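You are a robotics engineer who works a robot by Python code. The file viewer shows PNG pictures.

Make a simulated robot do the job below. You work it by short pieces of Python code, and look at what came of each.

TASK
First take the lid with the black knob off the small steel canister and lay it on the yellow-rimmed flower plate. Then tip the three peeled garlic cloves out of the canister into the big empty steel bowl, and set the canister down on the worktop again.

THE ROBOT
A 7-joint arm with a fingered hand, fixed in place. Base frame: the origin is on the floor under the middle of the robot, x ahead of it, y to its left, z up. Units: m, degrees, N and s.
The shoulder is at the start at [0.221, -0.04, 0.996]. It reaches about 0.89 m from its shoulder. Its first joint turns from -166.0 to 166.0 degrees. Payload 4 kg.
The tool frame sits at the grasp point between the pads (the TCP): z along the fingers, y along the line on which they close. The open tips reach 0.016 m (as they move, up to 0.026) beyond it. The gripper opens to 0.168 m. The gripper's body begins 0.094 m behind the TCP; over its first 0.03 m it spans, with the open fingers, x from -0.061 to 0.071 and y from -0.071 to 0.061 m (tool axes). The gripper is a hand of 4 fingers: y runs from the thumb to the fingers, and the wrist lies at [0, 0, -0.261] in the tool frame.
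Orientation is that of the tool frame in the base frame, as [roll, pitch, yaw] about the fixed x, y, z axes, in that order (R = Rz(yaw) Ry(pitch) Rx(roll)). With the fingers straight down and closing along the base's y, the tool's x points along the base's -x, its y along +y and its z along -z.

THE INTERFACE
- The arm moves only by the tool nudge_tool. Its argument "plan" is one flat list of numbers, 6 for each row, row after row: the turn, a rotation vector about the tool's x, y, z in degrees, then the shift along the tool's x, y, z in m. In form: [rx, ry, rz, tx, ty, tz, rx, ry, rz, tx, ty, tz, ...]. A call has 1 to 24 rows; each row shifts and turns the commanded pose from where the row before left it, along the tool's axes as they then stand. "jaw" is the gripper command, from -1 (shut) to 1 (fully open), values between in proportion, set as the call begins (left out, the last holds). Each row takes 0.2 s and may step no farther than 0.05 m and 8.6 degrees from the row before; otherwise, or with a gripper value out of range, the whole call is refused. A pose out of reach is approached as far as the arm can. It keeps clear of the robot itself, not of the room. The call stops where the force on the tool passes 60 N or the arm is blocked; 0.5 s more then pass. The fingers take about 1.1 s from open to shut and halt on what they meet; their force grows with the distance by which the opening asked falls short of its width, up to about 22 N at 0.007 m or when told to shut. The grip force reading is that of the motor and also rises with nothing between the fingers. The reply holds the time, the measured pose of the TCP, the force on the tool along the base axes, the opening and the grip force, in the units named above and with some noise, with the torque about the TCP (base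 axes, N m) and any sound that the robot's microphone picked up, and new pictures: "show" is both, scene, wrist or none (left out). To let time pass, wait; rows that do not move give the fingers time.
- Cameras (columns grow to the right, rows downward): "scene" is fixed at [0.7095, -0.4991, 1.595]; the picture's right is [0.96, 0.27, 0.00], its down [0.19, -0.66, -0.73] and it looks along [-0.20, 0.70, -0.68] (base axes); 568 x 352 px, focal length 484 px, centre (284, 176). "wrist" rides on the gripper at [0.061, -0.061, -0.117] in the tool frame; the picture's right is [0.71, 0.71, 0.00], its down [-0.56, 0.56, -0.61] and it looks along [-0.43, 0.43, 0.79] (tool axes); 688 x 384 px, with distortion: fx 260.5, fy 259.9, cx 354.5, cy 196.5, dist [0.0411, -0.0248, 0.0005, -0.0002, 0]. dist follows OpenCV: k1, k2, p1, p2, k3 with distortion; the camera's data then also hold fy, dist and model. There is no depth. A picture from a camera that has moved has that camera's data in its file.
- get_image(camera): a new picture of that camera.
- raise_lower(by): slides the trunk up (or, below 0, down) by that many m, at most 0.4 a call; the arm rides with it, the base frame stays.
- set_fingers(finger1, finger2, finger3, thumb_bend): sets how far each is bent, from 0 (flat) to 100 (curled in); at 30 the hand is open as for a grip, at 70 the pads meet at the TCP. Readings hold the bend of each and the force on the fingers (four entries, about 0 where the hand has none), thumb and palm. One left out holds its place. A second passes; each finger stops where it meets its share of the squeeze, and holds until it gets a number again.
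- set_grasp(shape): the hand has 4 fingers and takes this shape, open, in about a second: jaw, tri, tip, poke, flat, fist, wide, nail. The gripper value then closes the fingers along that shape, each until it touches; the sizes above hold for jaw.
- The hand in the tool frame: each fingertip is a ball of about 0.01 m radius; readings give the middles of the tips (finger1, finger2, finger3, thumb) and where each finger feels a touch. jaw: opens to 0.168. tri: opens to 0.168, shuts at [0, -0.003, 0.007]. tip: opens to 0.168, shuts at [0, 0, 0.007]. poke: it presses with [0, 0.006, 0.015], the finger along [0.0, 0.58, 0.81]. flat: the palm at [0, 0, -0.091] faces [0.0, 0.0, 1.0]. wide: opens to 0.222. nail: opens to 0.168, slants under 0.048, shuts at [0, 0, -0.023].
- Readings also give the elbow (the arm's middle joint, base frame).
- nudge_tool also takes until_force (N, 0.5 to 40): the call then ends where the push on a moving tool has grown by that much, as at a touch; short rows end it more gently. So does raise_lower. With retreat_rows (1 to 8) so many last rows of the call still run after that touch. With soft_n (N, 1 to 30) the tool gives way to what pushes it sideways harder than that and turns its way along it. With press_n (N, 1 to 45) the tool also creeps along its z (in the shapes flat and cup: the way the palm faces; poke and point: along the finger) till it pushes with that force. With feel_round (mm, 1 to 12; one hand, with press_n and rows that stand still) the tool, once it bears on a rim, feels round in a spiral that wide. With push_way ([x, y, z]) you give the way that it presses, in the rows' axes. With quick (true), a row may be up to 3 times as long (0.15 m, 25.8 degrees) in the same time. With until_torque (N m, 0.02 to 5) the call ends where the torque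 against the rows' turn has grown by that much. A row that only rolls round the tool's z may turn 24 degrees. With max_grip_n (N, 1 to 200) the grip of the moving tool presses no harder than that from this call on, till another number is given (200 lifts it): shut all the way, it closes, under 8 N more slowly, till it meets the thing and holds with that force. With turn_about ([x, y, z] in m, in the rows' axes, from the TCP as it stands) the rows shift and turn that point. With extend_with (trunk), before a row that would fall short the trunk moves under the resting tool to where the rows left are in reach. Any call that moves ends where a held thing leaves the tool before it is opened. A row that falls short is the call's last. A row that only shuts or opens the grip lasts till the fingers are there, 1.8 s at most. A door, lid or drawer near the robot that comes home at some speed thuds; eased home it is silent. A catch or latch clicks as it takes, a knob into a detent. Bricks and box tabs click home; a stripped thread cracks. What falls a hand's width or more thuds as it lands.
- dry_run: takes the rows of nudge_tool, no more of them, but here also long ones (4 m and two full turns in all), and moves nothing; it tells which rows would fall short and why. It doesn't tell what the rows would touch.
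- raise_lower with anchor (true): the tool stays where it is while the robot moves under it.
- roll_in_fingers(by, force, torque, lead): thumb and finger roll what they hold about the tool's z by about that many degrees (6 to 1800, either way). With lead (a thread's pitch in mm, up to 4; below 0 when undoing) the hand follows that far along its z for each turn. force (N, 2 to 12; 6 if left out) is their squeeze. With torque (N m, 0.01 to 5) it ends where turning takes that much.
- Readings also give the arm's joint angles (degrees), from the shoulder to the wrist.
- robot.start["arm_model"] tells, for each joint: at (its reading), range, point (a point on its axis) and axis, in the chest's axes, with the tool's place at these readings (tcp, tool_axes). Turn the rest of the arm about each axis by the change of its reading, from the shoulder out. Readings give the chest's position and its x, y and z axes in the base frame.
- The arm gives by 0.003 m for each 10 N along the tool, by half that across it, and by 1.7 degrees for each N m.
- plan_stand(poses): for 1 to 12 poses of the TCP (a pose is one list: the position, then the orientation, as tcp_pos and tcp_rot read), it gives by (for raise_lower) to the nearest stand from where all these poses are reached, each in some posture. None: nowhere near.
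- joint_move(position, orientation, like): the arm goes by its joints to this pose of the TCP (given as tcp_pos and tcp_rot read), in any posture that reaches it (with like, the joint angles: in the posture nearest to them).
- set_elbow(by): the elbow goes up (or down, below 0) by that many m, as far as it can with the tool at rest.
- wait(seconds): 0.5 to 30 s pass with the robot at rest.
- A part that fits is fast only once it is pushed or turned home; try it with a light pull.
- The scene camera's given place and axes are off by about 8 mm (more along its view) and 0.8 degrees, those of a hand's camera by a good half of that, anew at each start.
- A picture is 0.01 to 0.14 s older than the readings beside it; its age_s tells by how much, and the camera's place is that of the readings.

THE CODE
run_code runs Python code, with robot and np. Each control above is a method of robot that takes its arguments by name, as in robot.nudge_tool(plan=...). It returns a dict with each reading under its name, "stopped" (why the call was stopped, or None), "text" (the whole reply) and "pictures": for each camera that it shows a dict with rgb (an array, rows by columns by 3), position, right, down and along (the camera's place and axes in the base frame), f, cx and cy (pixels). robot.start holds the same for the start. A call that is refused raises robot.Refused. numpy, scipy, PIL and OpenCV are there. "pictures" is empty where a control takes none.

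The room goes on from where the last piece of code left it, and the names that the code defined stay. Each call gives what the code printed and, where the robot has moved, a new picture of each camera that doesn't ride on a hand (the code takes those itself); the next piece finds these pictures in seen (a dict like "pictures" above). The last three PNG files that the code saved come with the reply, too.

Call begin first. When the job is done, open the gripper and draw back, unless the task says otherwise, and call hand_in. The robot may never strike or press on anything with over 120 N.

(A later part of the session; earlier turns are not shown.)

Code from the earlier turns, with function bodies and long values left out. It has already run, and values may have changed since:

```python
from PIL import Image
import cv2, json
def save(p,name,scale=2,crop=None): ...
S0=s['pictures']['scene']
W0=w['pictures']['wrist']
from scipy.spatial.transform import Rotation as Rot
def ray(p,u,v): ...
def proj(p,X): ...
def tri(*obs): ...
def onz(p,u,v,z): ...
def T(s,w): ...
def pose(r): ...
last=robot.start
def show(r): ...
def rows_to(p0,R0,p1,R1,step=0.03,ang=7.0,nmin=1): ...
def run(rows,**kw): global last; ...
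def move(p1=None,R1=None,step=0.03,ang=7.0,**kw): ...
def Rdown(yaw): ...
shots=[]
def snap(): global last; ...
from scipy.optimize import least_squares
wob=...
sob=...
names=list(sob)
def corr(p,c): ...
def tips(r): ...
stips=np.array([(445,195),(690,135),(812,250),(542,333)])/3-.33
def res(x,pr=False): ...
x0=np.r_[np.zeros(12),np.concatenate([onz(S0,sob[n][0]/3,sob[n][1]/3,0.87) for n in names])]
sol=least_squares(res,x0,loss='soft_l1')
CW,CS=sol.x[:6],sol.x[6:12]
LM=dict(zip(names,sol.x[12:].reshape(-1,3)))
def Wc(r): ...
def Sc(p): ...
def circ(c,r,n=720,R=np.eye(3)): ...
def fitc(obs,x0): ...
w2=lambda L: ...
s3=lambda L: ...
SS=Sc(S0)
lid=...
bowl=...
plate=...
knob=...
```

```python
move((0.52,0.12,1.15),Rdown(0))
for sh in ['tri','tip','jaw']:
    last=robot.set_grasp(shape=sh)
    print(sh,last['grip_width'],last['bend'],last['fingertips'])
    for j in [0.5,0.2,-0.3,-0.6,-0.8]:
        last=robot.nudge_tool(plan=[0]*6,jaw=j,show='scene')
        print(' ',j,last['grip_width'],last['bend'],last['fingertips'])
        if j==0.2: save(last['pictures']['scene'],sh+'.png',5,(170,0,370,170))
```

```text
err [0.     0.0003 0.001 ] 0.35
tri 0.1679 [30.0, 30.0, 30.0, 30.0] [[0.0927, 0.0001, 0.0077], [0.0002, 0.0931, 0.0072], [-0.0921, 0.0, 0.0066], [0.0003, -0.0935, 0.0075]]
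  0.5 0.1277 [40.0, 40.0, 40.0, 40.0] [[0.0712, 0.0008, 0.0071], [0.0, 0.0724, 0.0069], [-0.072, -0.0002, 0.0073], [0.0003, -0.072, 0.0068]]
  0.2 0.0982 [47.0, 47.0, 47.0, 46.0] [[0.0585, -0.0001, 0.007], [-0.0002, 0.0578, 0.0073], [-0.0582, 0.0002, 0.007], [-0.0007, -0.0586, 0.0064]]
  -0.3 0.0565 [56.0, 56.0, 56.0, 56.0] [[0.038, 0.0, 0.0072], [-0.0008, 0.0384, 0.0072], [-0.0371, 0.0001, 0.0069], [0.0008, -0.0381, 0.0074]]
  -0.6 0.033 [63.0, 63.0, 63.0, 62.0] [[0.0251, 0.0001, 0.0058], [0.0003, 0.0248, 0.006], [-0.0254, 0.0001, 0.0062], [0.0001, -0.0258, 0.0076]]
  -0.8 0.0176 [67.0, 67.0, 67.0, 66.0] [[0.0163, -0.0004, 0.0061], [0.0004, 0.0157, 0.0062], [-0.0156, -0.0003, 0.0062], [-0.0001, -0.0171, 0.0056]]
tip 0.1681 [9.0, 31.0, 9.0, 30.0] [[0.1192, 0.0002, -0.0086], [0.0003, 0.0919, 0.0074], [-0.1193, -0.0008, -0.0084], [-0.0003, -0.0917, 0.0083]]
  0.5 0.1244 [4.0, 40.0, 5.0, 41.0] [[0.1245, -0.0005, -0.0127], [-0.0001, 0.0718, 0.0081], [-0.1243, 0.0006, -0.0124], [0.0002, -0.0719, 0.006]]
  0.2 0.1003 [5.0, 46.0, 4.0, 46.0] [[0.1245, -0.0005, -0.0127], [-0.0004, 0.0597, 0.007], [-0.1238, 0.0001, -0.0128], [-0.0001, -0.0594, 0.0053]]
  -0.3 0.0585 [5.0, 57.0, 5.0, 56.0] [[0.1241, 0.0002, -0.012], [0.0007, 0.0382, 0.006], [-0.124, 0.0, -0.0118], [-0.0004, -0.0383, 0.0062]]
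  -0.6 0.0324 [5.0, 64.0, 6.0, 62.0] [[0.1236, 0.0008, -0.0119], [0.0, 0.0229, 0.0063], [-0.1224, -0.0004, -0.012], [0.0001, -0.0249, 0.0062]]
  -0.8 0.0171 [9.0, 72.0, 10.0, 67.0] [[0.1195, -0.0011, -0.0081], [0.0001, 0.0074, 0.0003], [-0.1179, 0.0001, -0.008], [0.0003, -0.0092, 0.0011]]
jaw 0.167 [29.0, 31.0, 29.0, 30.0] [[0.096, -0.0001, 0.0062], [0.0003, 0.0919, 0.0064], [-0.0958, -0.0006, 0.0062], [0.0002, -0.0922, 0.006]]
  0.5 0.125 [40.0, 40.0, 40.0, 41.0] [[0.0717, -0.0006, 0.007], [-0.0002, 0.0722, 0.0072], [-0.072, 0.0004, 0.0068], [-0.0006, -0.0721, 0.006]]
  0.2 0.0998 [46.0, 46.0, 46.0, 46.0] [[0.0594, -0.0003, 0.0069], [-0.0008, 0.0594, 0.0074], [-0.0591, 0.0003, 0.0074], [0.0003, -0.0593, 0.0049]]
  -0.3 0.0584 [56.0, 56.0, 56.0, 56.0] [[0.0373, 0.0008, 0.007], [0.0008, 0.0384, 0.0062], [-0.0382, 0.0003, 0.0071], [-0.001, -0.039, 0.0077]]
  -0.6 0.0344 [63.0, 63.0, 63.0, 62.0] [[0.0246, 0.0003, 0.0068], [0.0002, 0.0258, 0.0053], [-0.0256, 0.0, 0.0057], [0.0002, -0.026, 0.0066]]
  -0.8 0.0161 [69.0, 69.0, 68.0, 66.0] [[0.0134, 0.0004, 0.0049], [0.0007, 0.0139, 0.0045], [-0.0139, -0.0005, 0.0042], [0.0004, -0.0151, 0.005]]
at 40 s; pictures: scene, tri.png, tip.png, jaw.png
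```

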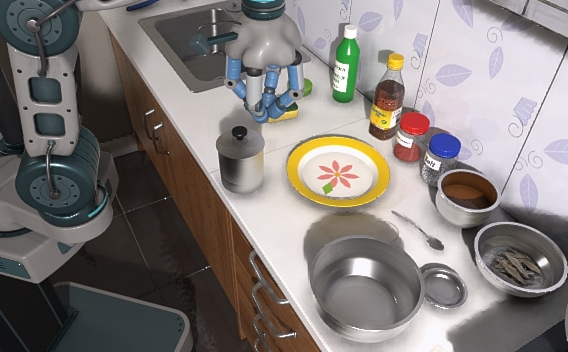

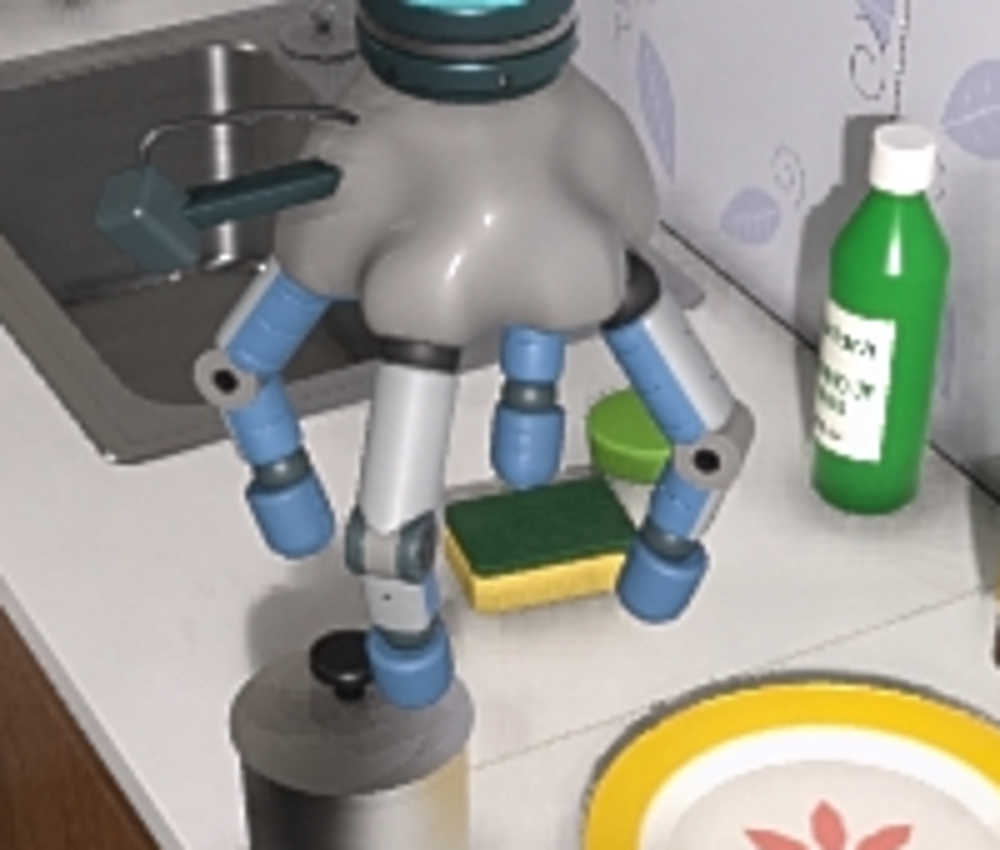

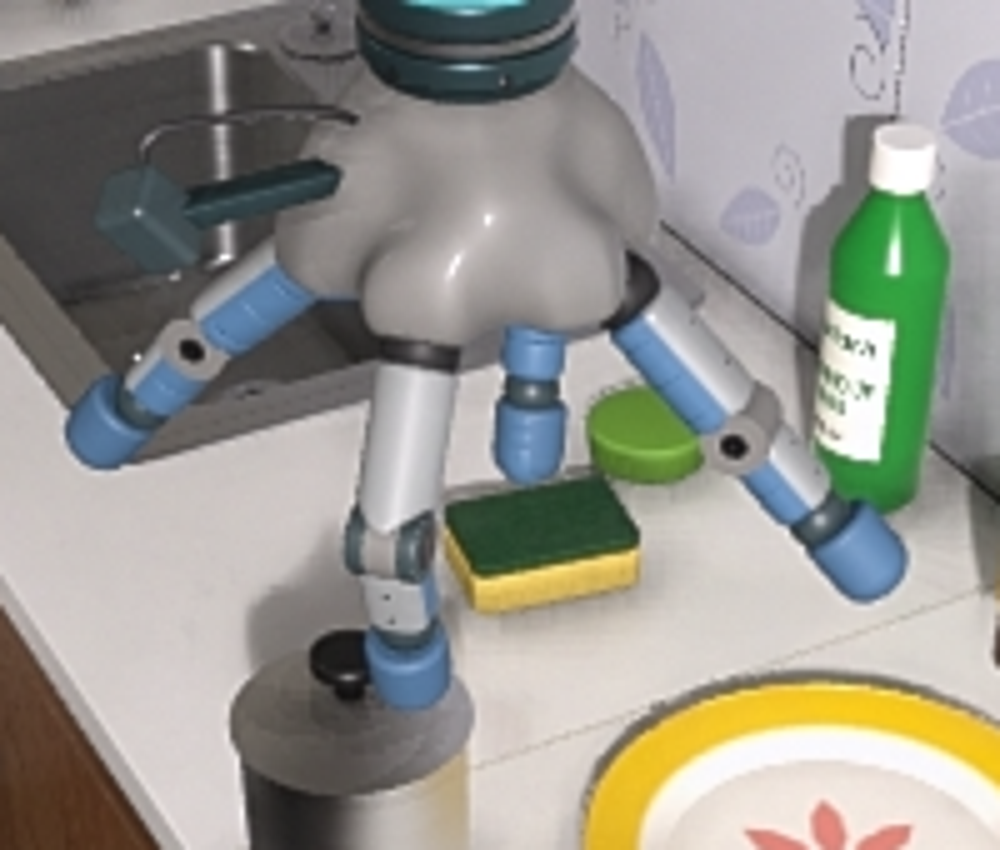

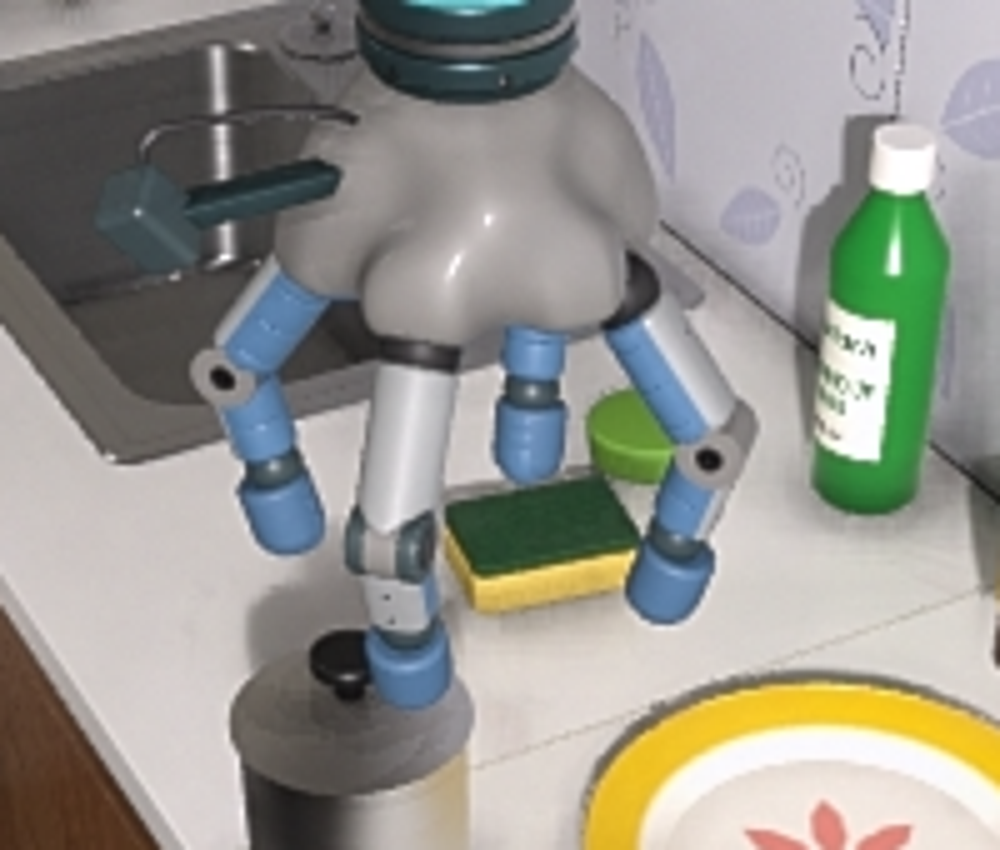

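```python
K=np.array([0.4155,0.2758])
last=robot.nudge_tool(plan=[0]*6,jaw=-0.1)
move((*K,1.08),Rdown(0))
move((*K,1.0),Rdown(0),step=0.015)
P=snap();show(last)
def overlay(p,name,curves,scale=3,crop=None):
    im=np.ascontiguousarray(cv2.resize(np.asarray(p['rgb']).astype(np.uint8),None,fx=scale,fy=scale,interpolation=cv2.INTER_CUBIC))
    for c in curves:
        for uv in (proj(p,c)+.5)*scale-.5:
            if abs(uv).max()<1e4: cv2.circle(im,tuple(int(round(a)) for a in uv),1,(255,0,0),-1)
    im=Image.fromarray(im)
    if crop: im=im.crop(tuple(int(a*scale) for a in crop))
    im.save(name)
cur=[circ((*K,0.9619),0.0166,30),circ((*K,0.9274),0.052,50),circ((*K,0.814),0.05,50)]
overlay(Wc(last),'w.png',cur,2); overlay(Sc(P['scene']),'s.png',cur,6,(170,50,330,210))
```

```text
err [-0.0006  0.     -0.0027] 0.37
err [ 0.0001 -0.0001  0.0007] 0.42
{'clock': 45.0, 'stopped': None, 'tcp_pos': [0.4156, 0.2755, 1.0009], 'tcp_rot': [179.6, -0.1, -179.9], 'contact_force': [0.3, 0.9, 0.5], 'moment': [-0.01, 0.02, 0.02], 'grip_width': 0.0748, 'grip_force': 0.0, 'bend': [52.0, 52.0, 52.0, 52.0], 'finger forces': [0.0, 0.0, 0.0, 0.0, 0.0, 0.0], 'joint angles': [-4.7, -49.0, 1.9, 110.2, -0.8, 67.7, -35.7], 'elbow': [0.2529, 0.0486, 1.3369]}
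at 45 s; pictures: scene, w.png, s.png
```

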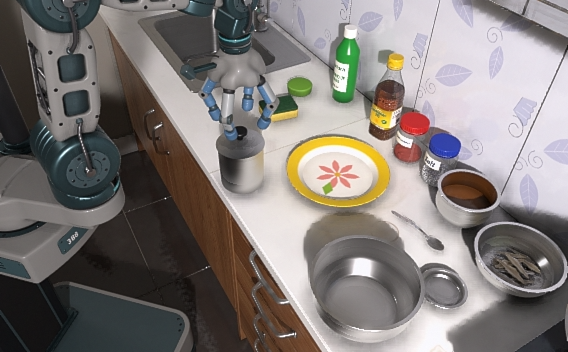

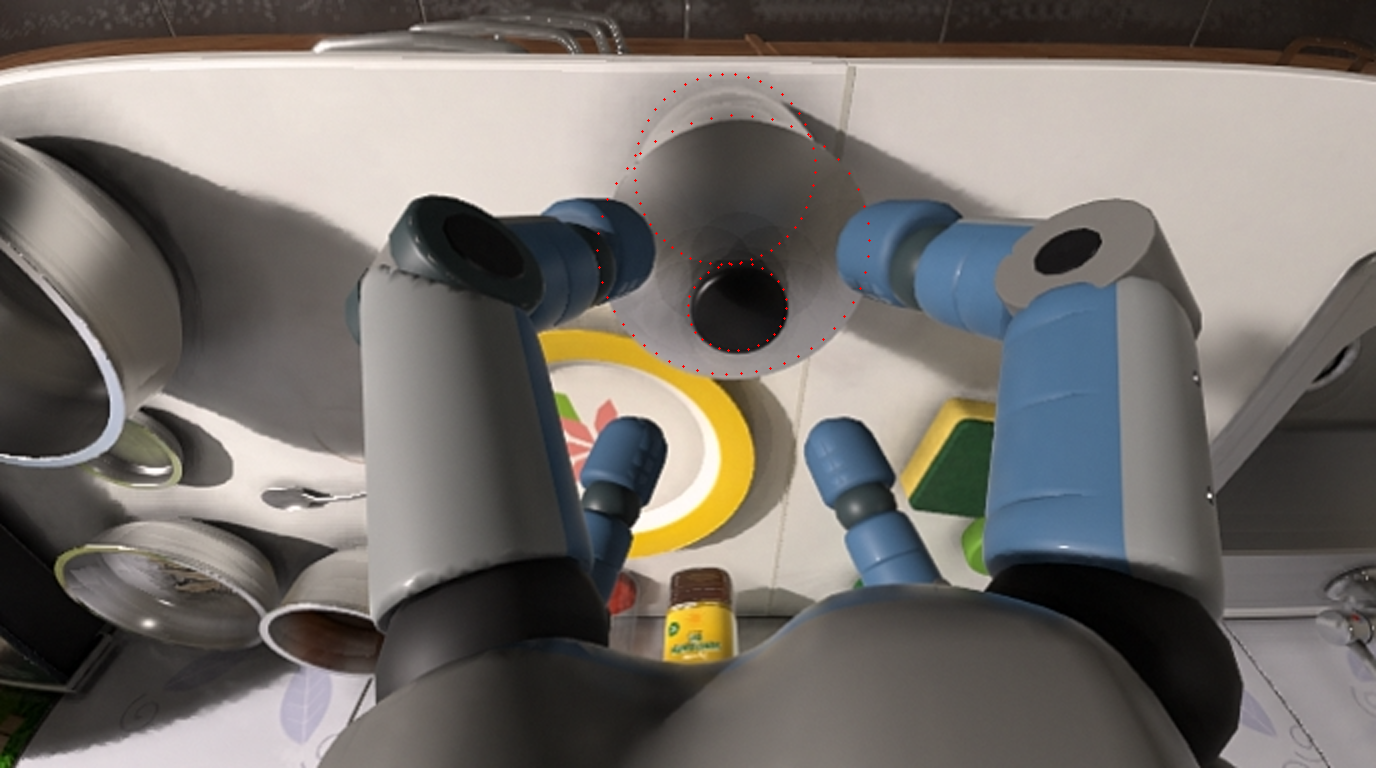

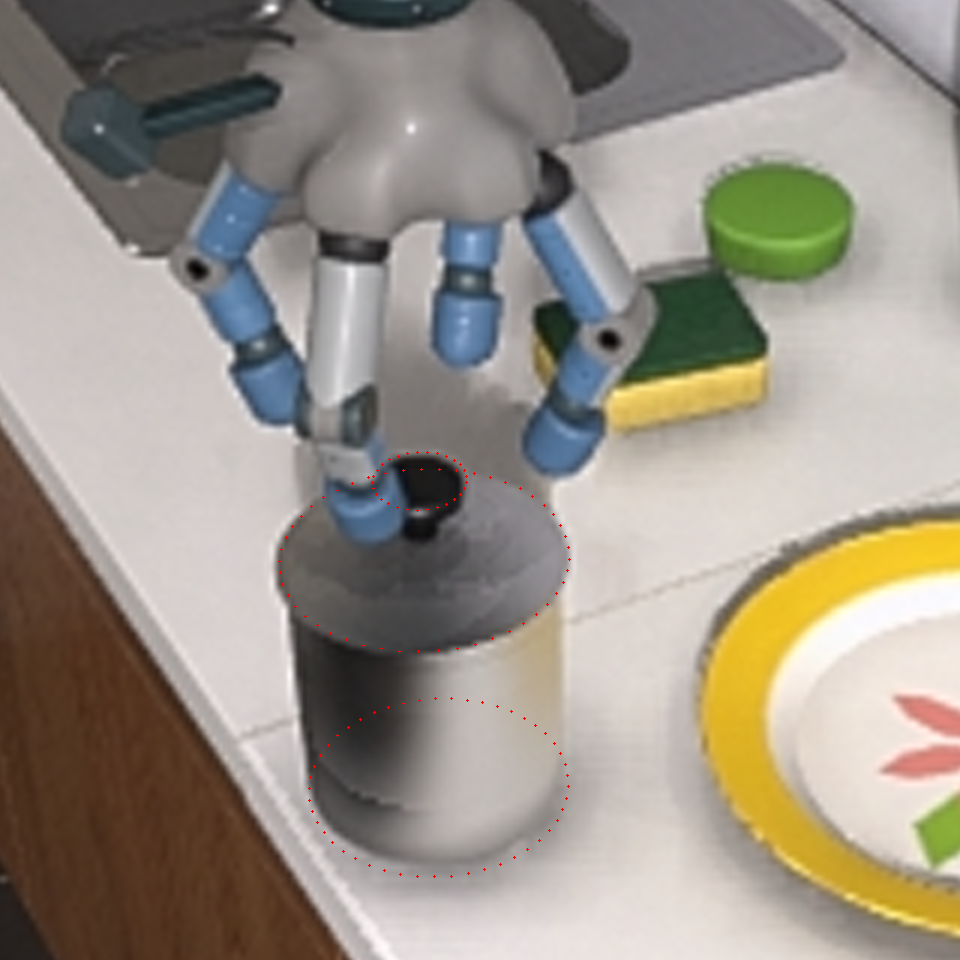

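```python
move((*(K+0.0004),0.963),Rdown(0),step=0.008,until_force=4)
show(last)
last=robot.nudge_tool(plan=[0]*6,jaw=-0.4)
last=robot.nudge_tool(plan=[0]*18,jaw=-1,max_grip_n=10,show='both');print(last['text'])
save(last['pictures']['wrist'],'w.png',2);save(last['pictures']['scene'],'s.png',6,(170,50,330,210))
```

```text
err [-0.0003  0.0002  0.0003] 0.3
{'clock': 46.9, 'stopped': None, 'tcp_pos': [0.4156, 0.2764, 0.9633], 'tcp_rot': [-179.8, -0.1, -179.8], 'contact_force': [0.1, -0.2, -0.3], 'moment': [0.0, 0.02, 0.0], 'grip_width': 0.0748, 'grip_force': 0.1, 'bend': [52.0, 52.0, 52.0, 52.0], 'finger forces': [0.1, 0.0, 0.0, 0.0, 0.0, 0.1], 'joint angles': [-4.4, -49.7, 5.2, 114.3, 0.1, 60.7, -36.3], 'elbow': [0.2604, 0.0621, 1.3336]}
clock: 49.7
tcp_pos: [0.4157, 0.2764, 0.9635]
tcp_rot: [-179.8, -0.1, -179.8]
contact_force: [-0.2, 0.3, 0.2]
mean force: [0.18, -0.04, 0.0]
moment: [0.0, -0.02, -0.01]
grip_width: 0.0276
grip_force: 9.9
shape: jaw
bend: [64.0, 65.0, 65.0, 63.0]
finger forces: [8.5, 11.8, 9.0, 0.0, 11.6, 0.1]
fingertips: [[0.0222, -0.0001, 0.0054], [-0.0004, 0.0216, 0.0055], [-0.0204, 0.0001, 0.0065], [0.0001, -0.0206, 0.0065]]
touch: [[0.0198, 0.0006, 0.0037], [0.0003, 0.0181, 0.0075], [-0.0165, 0.0, 0.0042], [0.0014, -0.019, 0.0064]]
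joint angles: [-4.4, -49.7, 5.1, 114.3, 0.1, 60.7, -36.2]
elbow: [0.2604, 0.0621, 1.3336]
joints allow a turn about the tool's z of: [230.0, -140.0]
trunk travel left (down, up): [-0.56, 0.03]
chest position: [-0.0008, 0.0001, 1.0763]
chest axes: [[1.0, 0.0, -0.0001], [0.0, 1.0, -0.0001], [0.0001, 0.0001, 1.0]]
at 50 s; pictures: scene, w.png, s.png
```

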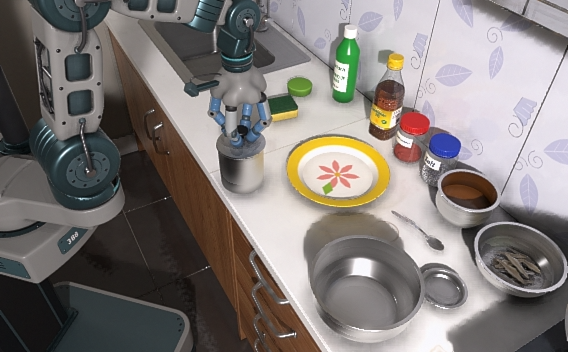

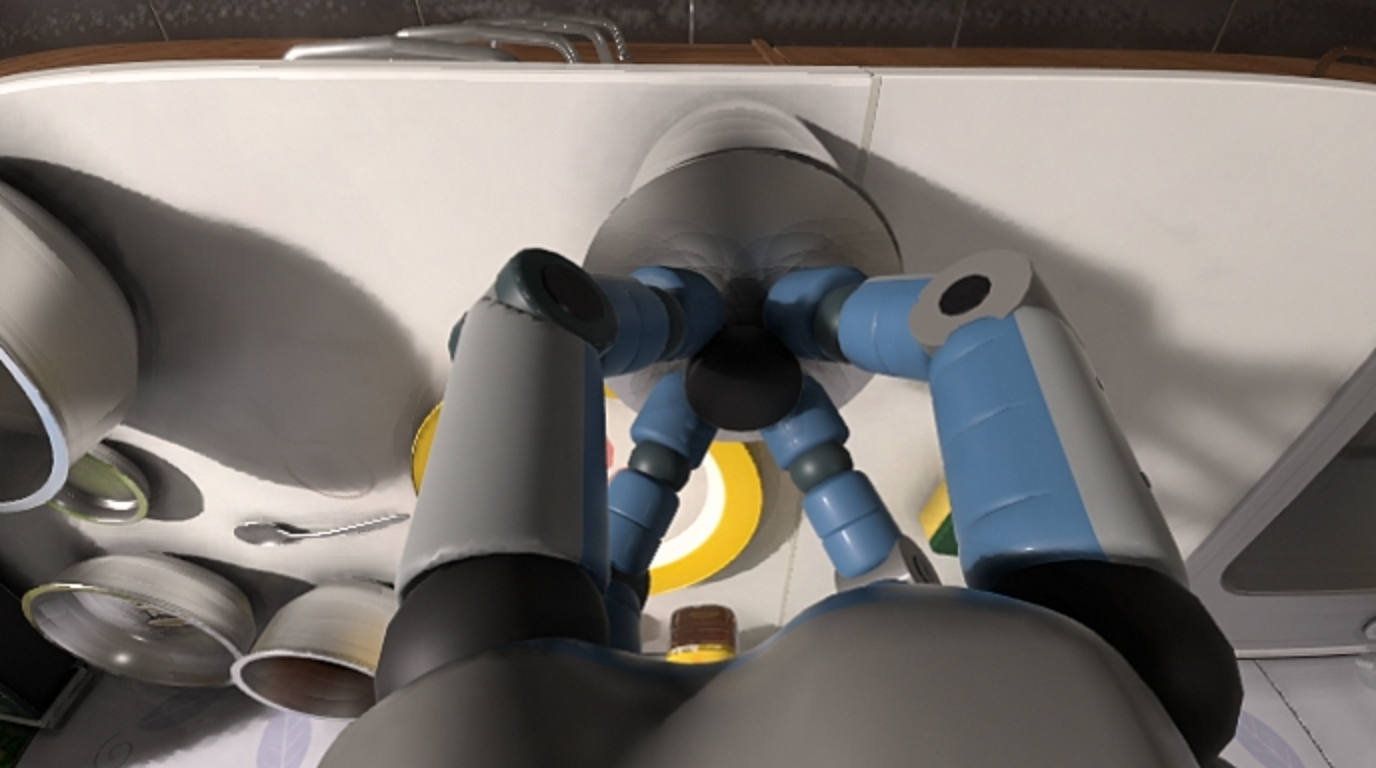

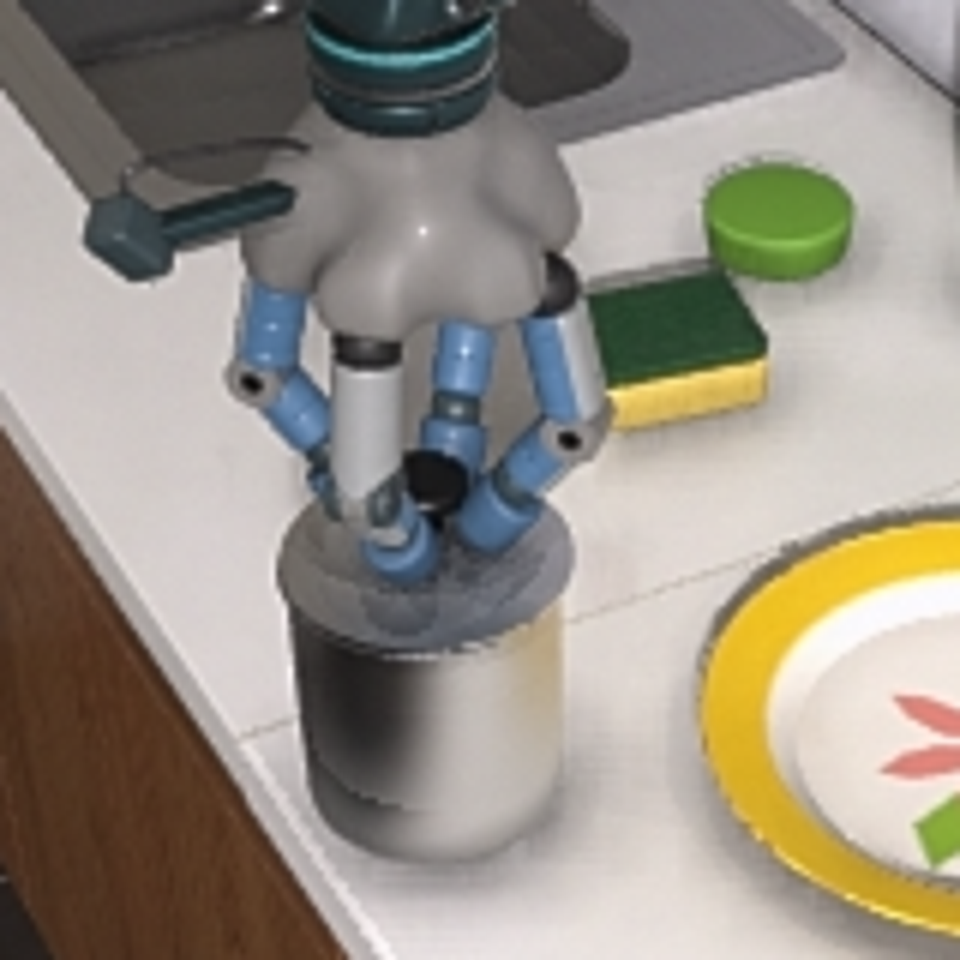

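```python
move((*(K+0.0004),0.985),Rdown(0),step=0.004)
P=snap();show(last)
save(P['scene'],'s0.png',6,(170,50,330,210))
```

```text
err [0.0012 0.0003 0.0017] 0.37
{'clock': 51.6, 'stopped': None, 'tcp_pos': [0.4171, 0.2766, 0.9866], 'tcp_rot': [-179.9, -0.2, 179.7], 'contact_force': [-0.1, -0.2, -0.4], 'moment': [0.02, 0.0, 0.01], 'grip_width': 0.0274, 'grip_force': 10.0, 'bend': [65.0, 65.0, 65.0, 63.0], 'finger forces': [7.2, 9.6, 7.6, 0.0, 9.1, 0.0], 'joint angles': [-4.9, -49.0, 3.4, 111.7, 0.2, 65.1, -35.9], 'elbow': [0.2544, 0.0556, 1.3373]}
at 52 s; pictures: scene, s0.png
```

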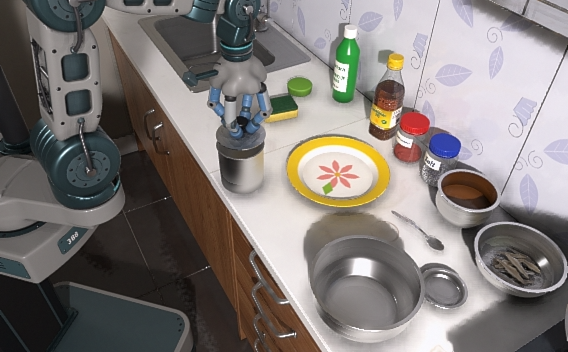

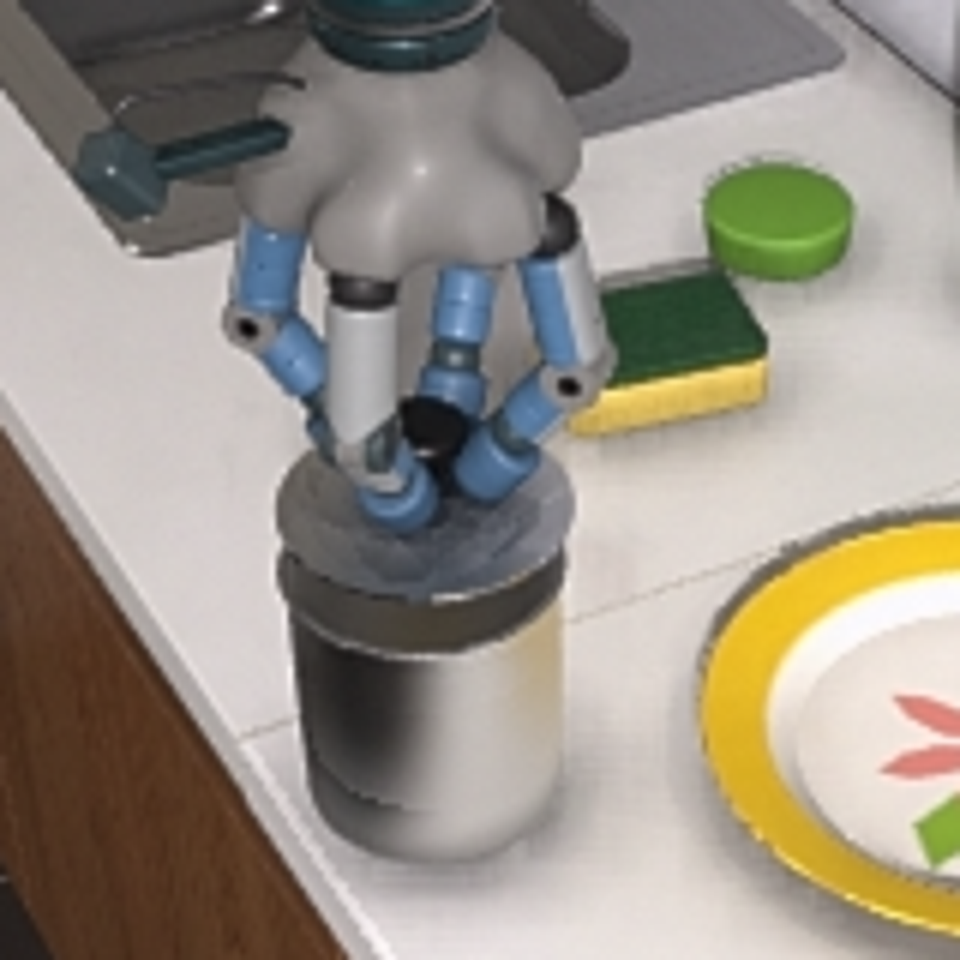

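```python
PL=np.array([0.6232,0.3533])
move((*K,1.02),Rdown(0),step=0.01)
move((*PL,1.0),Rdown(0),step=0.02)
move((*PL,0.89),Rdown(0),step=0.015)
P=snap();show(last)
save(P['scene'],'s0.png',5,(200,50,420,230));save(P['wrist'],'w.png',2)
```

```text
err [ 0.0008 -0.0005 -0.001 ] 0.54
err [-0.0012  0.0014  0.0001] 0.24
err [-0.0014 -0.0009 -0.001 ] 0.3
{'clock': 58.6, 'stopped': None, 'tcp_pos': [0.6219, 0.3526, 0.8887], 'tcp_rot': [179.8, -0.2, -179.9], 'contact_force': [0.4, 0.0, 0.0], 'moment': [-0.03, 0.0, -0.01], 'grip_width': 0.0274, 'grip_force': 10.5, 'bend': [65.0, 65.0, 65.0, 63.0], 'finger forces': [12.7, 8.6, 13.6, 0.1, 8.8, 0.1], 'joint angles': [-16.1, -20.9, 50.5, 59.9, -0.8, 69.6, -52.4], 'elbow': [0.4008, 0.1807, 1.2147]}
at 59 s; pictures: scene, s0.png, w.png
```

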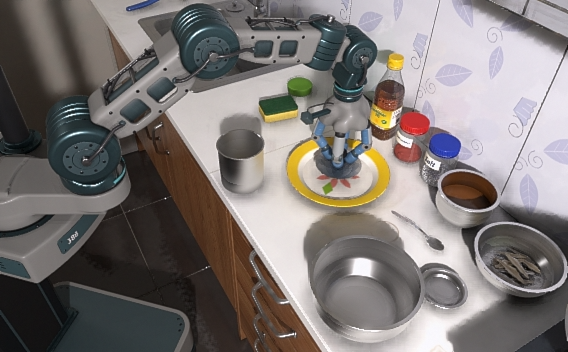

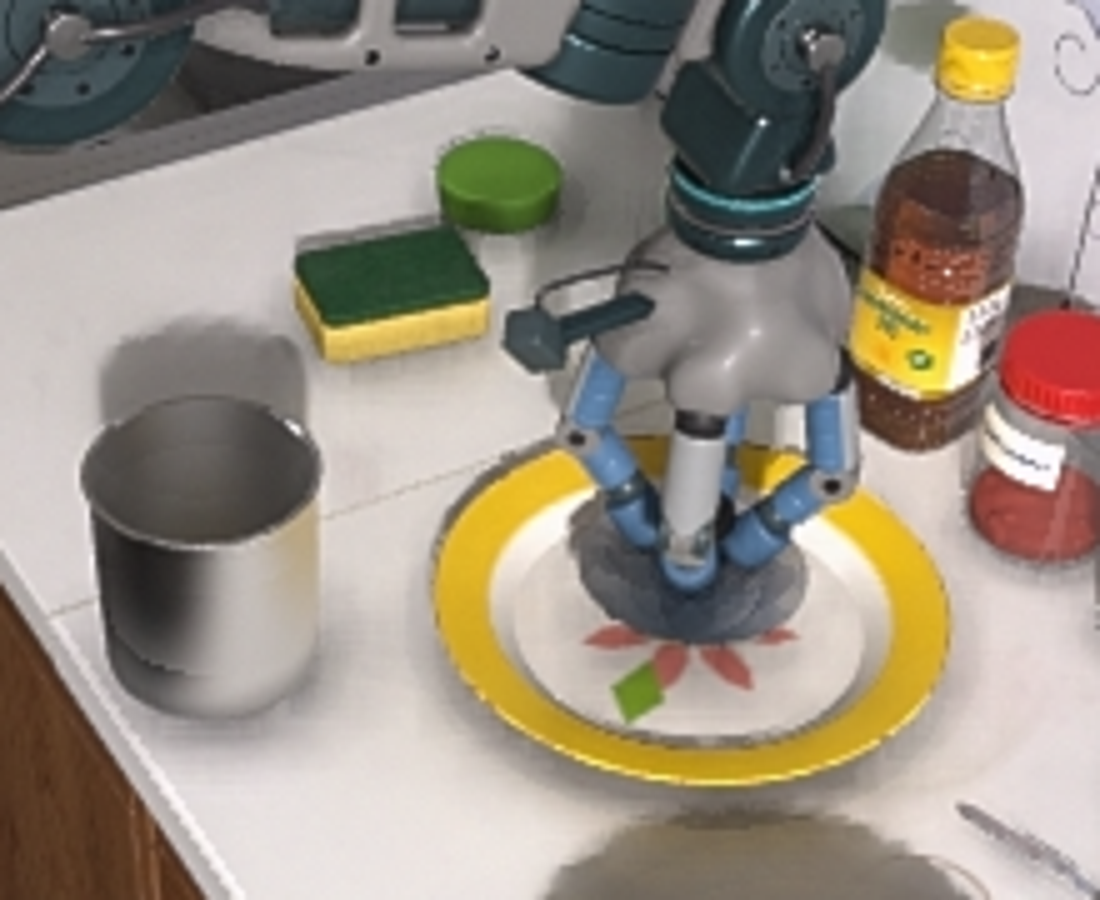

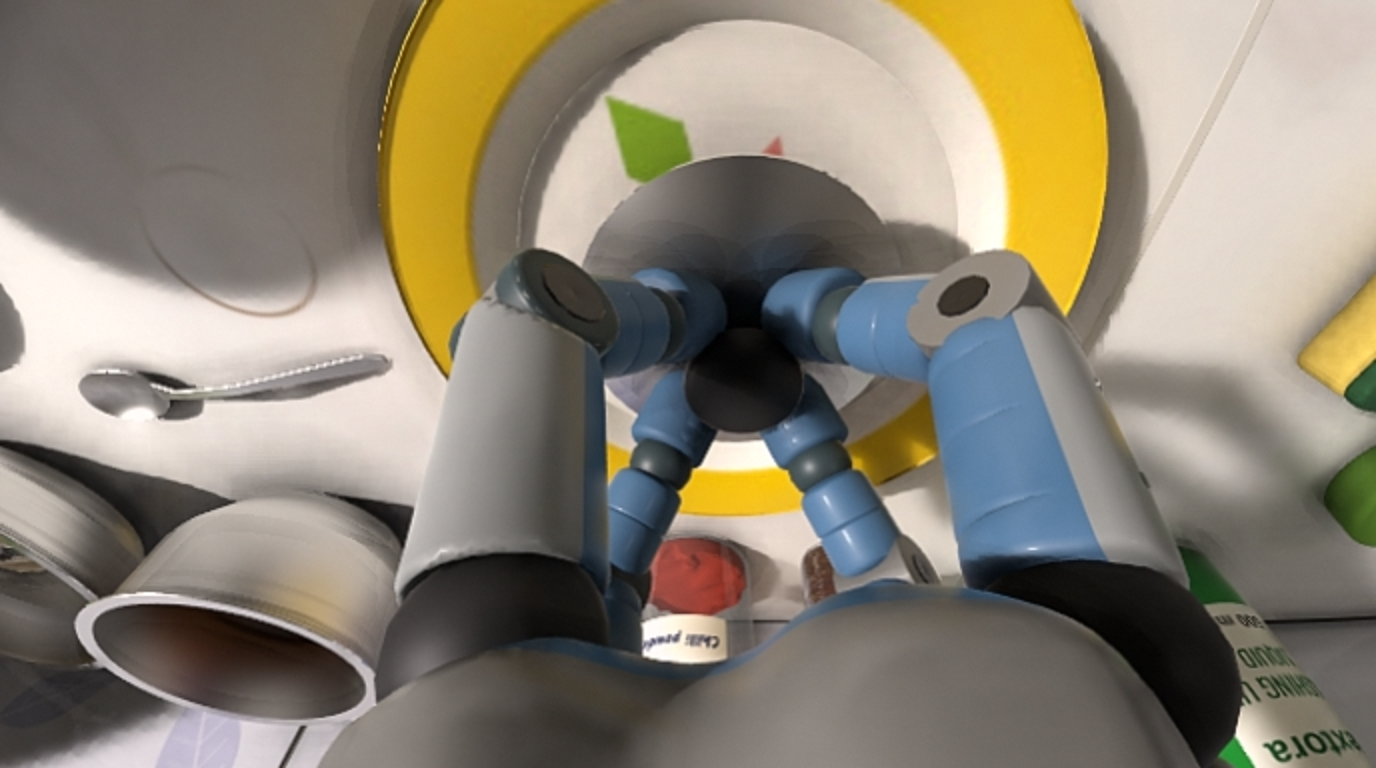

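```python
move((*PL,0.846),Rdown(0),step=0.002,until_force=2.0)
P=snap();show(last)
save(P['scene'],'s0.png',5,(200,50,420,230))
```

```text
STOPPED clock: 63.2
tcp_pos: [0.6246, 0.3518, 0.8547]
tcp_rot: [-179.8, 0.0, -179.8]
contact_force: [-0.1, -0.5, 0.6]
moment: [0.08, -0.02, 0.0]
grip_width: 0.0279
grip_force: 10.7
shape: jaw
bend: [65.0, 65.0, 65.0, 63.0]
finger forces: [11.8, 10.5, 13.4, 0.1, 9.3, 0.0]
fingertips: [[0.0206, -0.0003, 0.0053], [-0.0001, 0.0202, 0.0069], [-0.0204, 0.0001, 0.0065], [0.0009, -0.0209, 0.0044]]
touch: [[0.0194, -0.0009, 0.0066], [-0.0005, 0.0182, 0.004], [-0.0185, -0.0019, 0.0072], [-0.0003, -0.0174, 0.0007]]
joint angles: [-16.0, -21.2, 54.0, 60.6, 0.4, 65.5, -53.3]
elbow: [0.4063, 0.1865, 1.2017]
joints allow a turn about the tool's z of: [230.0, -120.0]
trunk travel left (down, up): [-0.561, 0.029]
chest position: [0.0005, -0.0, 1.0764]
chest axes: [[1.0, 0.0, 0.0], [0.0, 1.0, -0.0001], [0.0, 0.0001, 1.0]]
stopped in row 20: the force on the tool changed by as much as was asked; the commanded pose now lies on the row's line, as far along as the tool got
err [ 0.0014 -0.0015  0.0087] 0.28
{'clock': 64.0, 'stopped': None, 'tcp_pos': [0.6247, 0.3519, 0.8547], 'tcp_rot': [-179.8, 0.0, -179.8], 'contact_force': [1.0, -1.1, 0.3], 'moment': [0.0, -0.03, 0.02], 'grip_width': 0.0275, 'grip_force': 9.7, 'bend': [65.0, 65.0, 65.0, 63.0], 'finger forces': [12.2, 10.0, 13.8, 0.1, 9.3, 0.1], 'joint angles': [-16.0, -21.2, 54.0, 60.6, 0.4, 65.5, -53.3], 'elbow': [0.4063, 0.1865, 1.2017]}
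at 64 s; pictures: scene, s0.png
```

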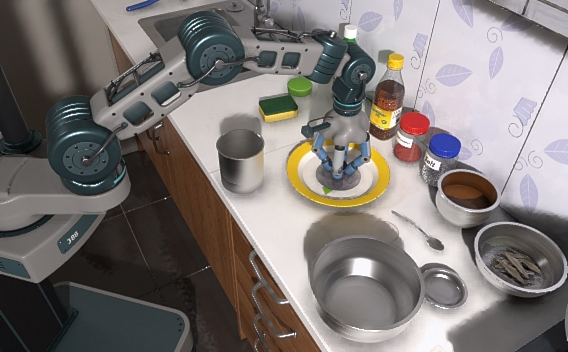

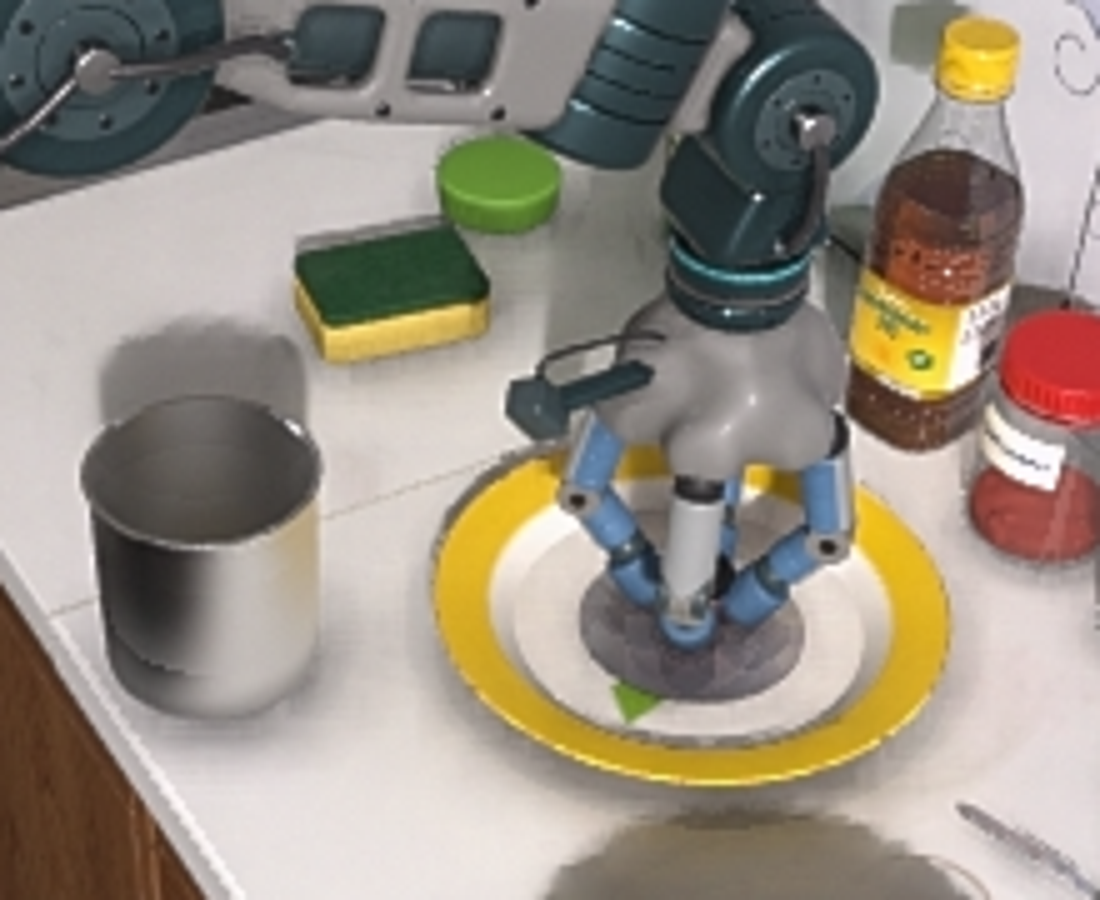

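```python
last=robot.nudge_tool(plan=[0]*12,jaw=-0.5)
last=robot.nudge_tool(plan=[0]*12,jaw=-0.1);show(last)
p,_=pose(last)
move((p[0],p[1],0.92),Rdown(0),step=0.01)
move((p[0]-0.03,p[1]-0.02,1.04),Rdown(0),step=0.03)
P=snap();save(P['scene'],'s0.png',5,(200,50,420,230))
move((K[0]+0.055,K[1]+0.055,1.03),Rdown(0),step=0.03,jaw=1)
P=snap();show(last);save(P['wrist'],'w.png',2)
```

```text
{'clock': 66.2, 'stopped': None, 'tcp_pos': [0.6246, 0.3519, 0.8545], 'tcp_rot': [-179.7, 0.0, -179.8], 'contact_force': [0.1, -0.6, 0.0], 'moment': [0.01, 0.02, 0.04], 'grip_width': 0.0761, 'grip_force': 0.0, 'bend': [52.0, 52.0, 52.0, 52.0], 'finger forces': [0.0, 0.0, 0.1, 0.1, 0.1, 0.0], 'joint angles': [-16.1, -21.1, 54.1, 60.5, 0.5, 65.6, -53.4], 'elbow': [0.4063, 0.1865, 1.2017]}
err [-0.0007  0.0009 -0.0002] 0.25
err [ 0.0001  0.0014 -0.0001] 0.25
err [-0.0008 -0.0017 -0.0009] 0.3
{'clock': 71.5, 'stopped': None, 'tcp_pos': [0.47, 0.3291, 1.0291], 'tcp_rot': [179.8, 0.0, 180.0], 'contact_force': [0.1, 0.9, -0.4], 'moment': [0.0, 0.04, -0.01], 'grip_width': 0.168, 'grip_force': 0.1, 'bend': [30.0, 30.0, 30.0, 30.0], 'finger forces': [0.1, 0.0, 0.1, 0.1, 0.0, 0.0], 'joint angles': [-18.8, -28.7, 11.6, 92.5, -0.1, 75.8, -42.3], 'elbow': [0.274, 0.1158, 1.3252]}
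at 72 s; pictures: scene, s0.png, w.png
```

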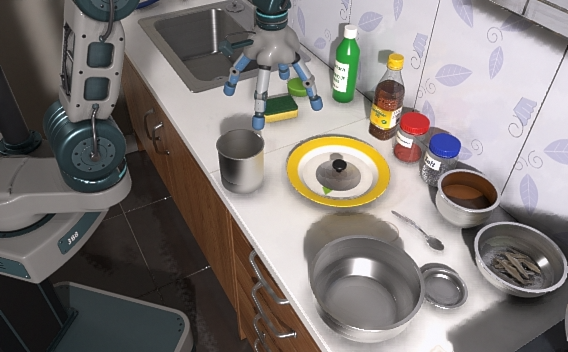

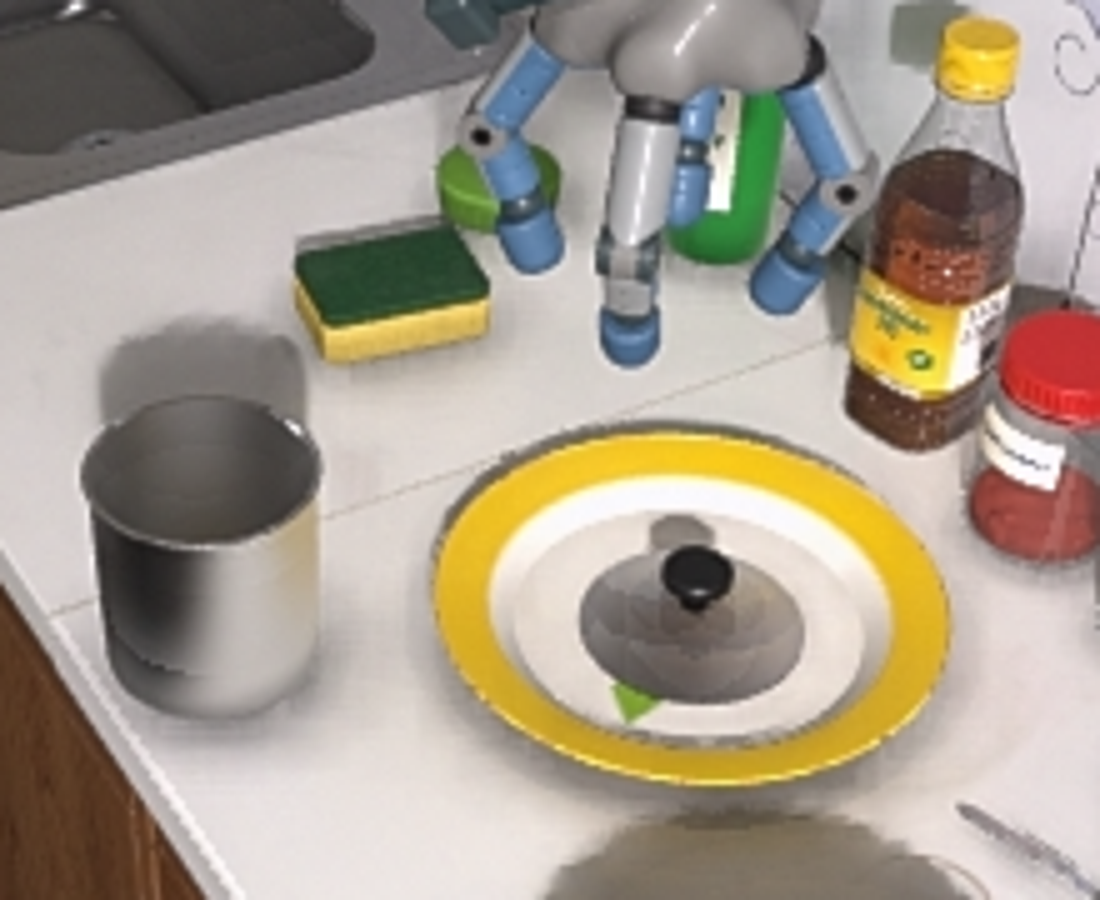

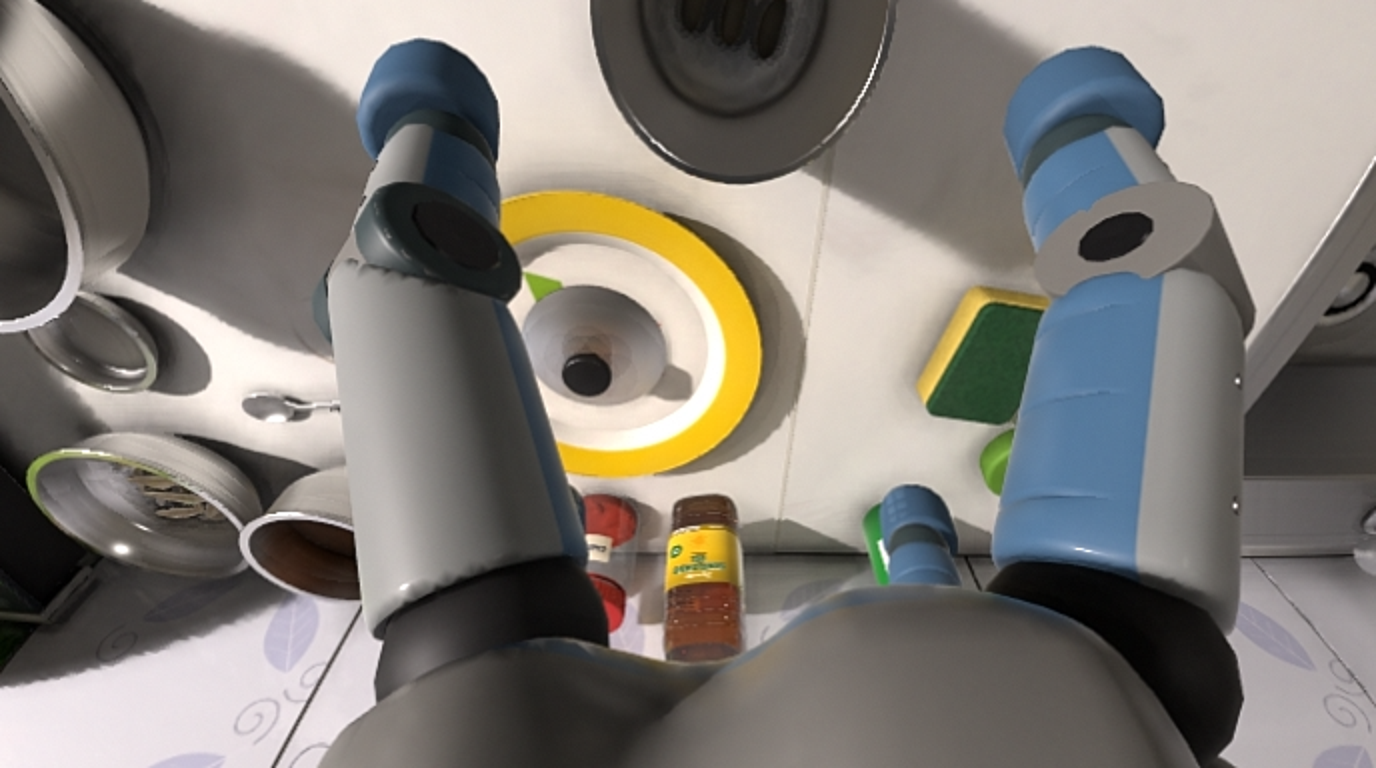

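```python
move((K[0]+0.02,K[1]+0.02,1.08),Rdown(0))
P=snap();save(P['wrist'],'w.png',2)
im=np.asarray(P['wrist']['rgb']).astype(float); im=(255*(im/255)**0.55).astype(np.uint8)
Image.fromarray(im).crop((300,0,450,150)).resize((900,900),Image.BICUBIC).save('w2.png')
# worktop edge
E=np.array([onz(Wc(shots[5]),u/2,v/2,0.814) for u,v in [(520,101),(700,103),(950,106)]]+[onz(Wc(shots[3]),u/2,v/2,0.814) for u,v in [(581,5),(603,190),(642,520)]])
nrm=np.array([1,1,0])/2**.5; tang=np.array([1,-1,0])/2**.5
print(E,E@nrm,E@tang,'can',np.r_[K,0]@nrm,np.r_[K,0]@tang)
AM=robot.start['arm_model']
def fk(q,chest=np.array([0,0,1.0763])):
    Rm=np.eye(3);t=np.zeros(3);pts=[]
    for i in range(7):
        a=np.array(AM['axis'][i]);p=np.array(AM['point'][i]);pts.append(Rm@p+t+chest)
        Ri=Rot.from_rotvec(a/np.linalg.norm(a)*np.radians(q[i]-AM['at'][i])).as_matrix()
        t=Rm@(p-Ri@p)+t;Rm=Rm@Ri
    return Rm@np.array(AM['tcp'])+t+chest,Rm@np.array(AM['tool_axes']).T,np.array(pts)
print(fk(last['joint angles'])[:2],pose(last))
def Rg(az,al,flip=True):
    f=np.array([np.cos(np.radians(az)),np.sin(np.radians(az)),0]);u=np.array([0,0,1.])
    a=np.radians(al);z=np.cos(a)*f-np.sin(a)*u;x=np.sin(a)*f+np.cos(a)*u
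    if flip:x=-x
    return np.stack([x,np.cross(z,x),z],1)
def dry(wps,start=None):
    p0,R0=pose(last);rows=[]
    for p,R in wps:
        p=np.array(p,float);rv=Rot.from_matrix(R0.T@R).as_rotvec()
        rows+=list(np.degrees(rv))+list(R0.T@(p-p0));p0,R0=p,R
    try: r=robot.dry_run(plan=[float(x) for x in rows]);return r['text']
    except Exception as e: return str(e)
for az,al in [(45,30),(45,40),(60,35),(75,40)]:
    R=Rg(az,al);g=np.array([*K,0.875])
    print(az,al,dry([(g-0.08*R[:,2]+[0,0,0.1],R),(g-0.08*R[:,2],R),(g,R)]))
```

```text
err [-0.0005  0.002   0.0008] 0.36
[[ 0.5004  0.1069  0.814 ]
 [ 0.4142  0.1924  0.814 ]
 [ 0.2945  0.3134  0.814 ]
 [ 0.4756  0.1348  0.814 ]
 [ 0.5623  0.0476  0.814 ]
 [ 0.8662 -0.2564  0.814 ]] [0.4295 0.429  0.4298 0.4316 0.4313 0.4312] [ 0.2783  0.1568 -0.0134  0.241   0.364   0.7938] can 0.48882291783426024 0.09878281733176066
(array([0.4351, 0.2967, 1.0812]), array([[-1.    , -0.0003,  0.004 ],
       [-0.0003,  1.    , -0.0059],
       [-0.004 , -0.0059, -1.    ]])) (array([0.435 , 0.2976, 1.0808]), array([[-1.    ,  0.    ,  0.0017],
       [ 0.    ,  1.    , -0.0052],
       [-0.0017, -0.0052, -1.    ]]))
45 30 would fall short: row 1, 2 (row 1: joint 2, 4 at its end (1 is at the shoulder); short by 0.013 m and 7.0 degrees; another posture of the arm reaches the last pose; with extend_with the robot looks for a place from which the rows are in reach)
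fingertips at the last pose, as now bent (base frame): [[0.387, 0.246, 0.791], [0.354, 0.346, 0.872], [0.454, 0.313, 0.953], [0.487, 0.213, 0.872]]
45 40 every row is in reach
fingertips at the last pose, as now bent (base frame): [[0.378, 0.237, 0.799], [0.353, 0.345, 0.871], [0.463, 0.322, 0.943], [0.486, 0.212, 0.871]]
60 35 every row is in reach
fingertips at the last pose, as now bent (base frame): [[0.392, 0.234, 0.795], [0.337, 0.327, 0.871], [0.446, 0.327, 0.948], [0.5, 0.233, 0.871]]
75 40 every row is in reach
fingertips at the last pose, as now bent (base frame): [[0.402, 0.223, 0.799], [0.327, 0.305, 0.871], [0.433, 0.339, 0.943], [0.508, 0.256, 0.871]]
at 73 s; pictures: scene, w.png, w2.png
```

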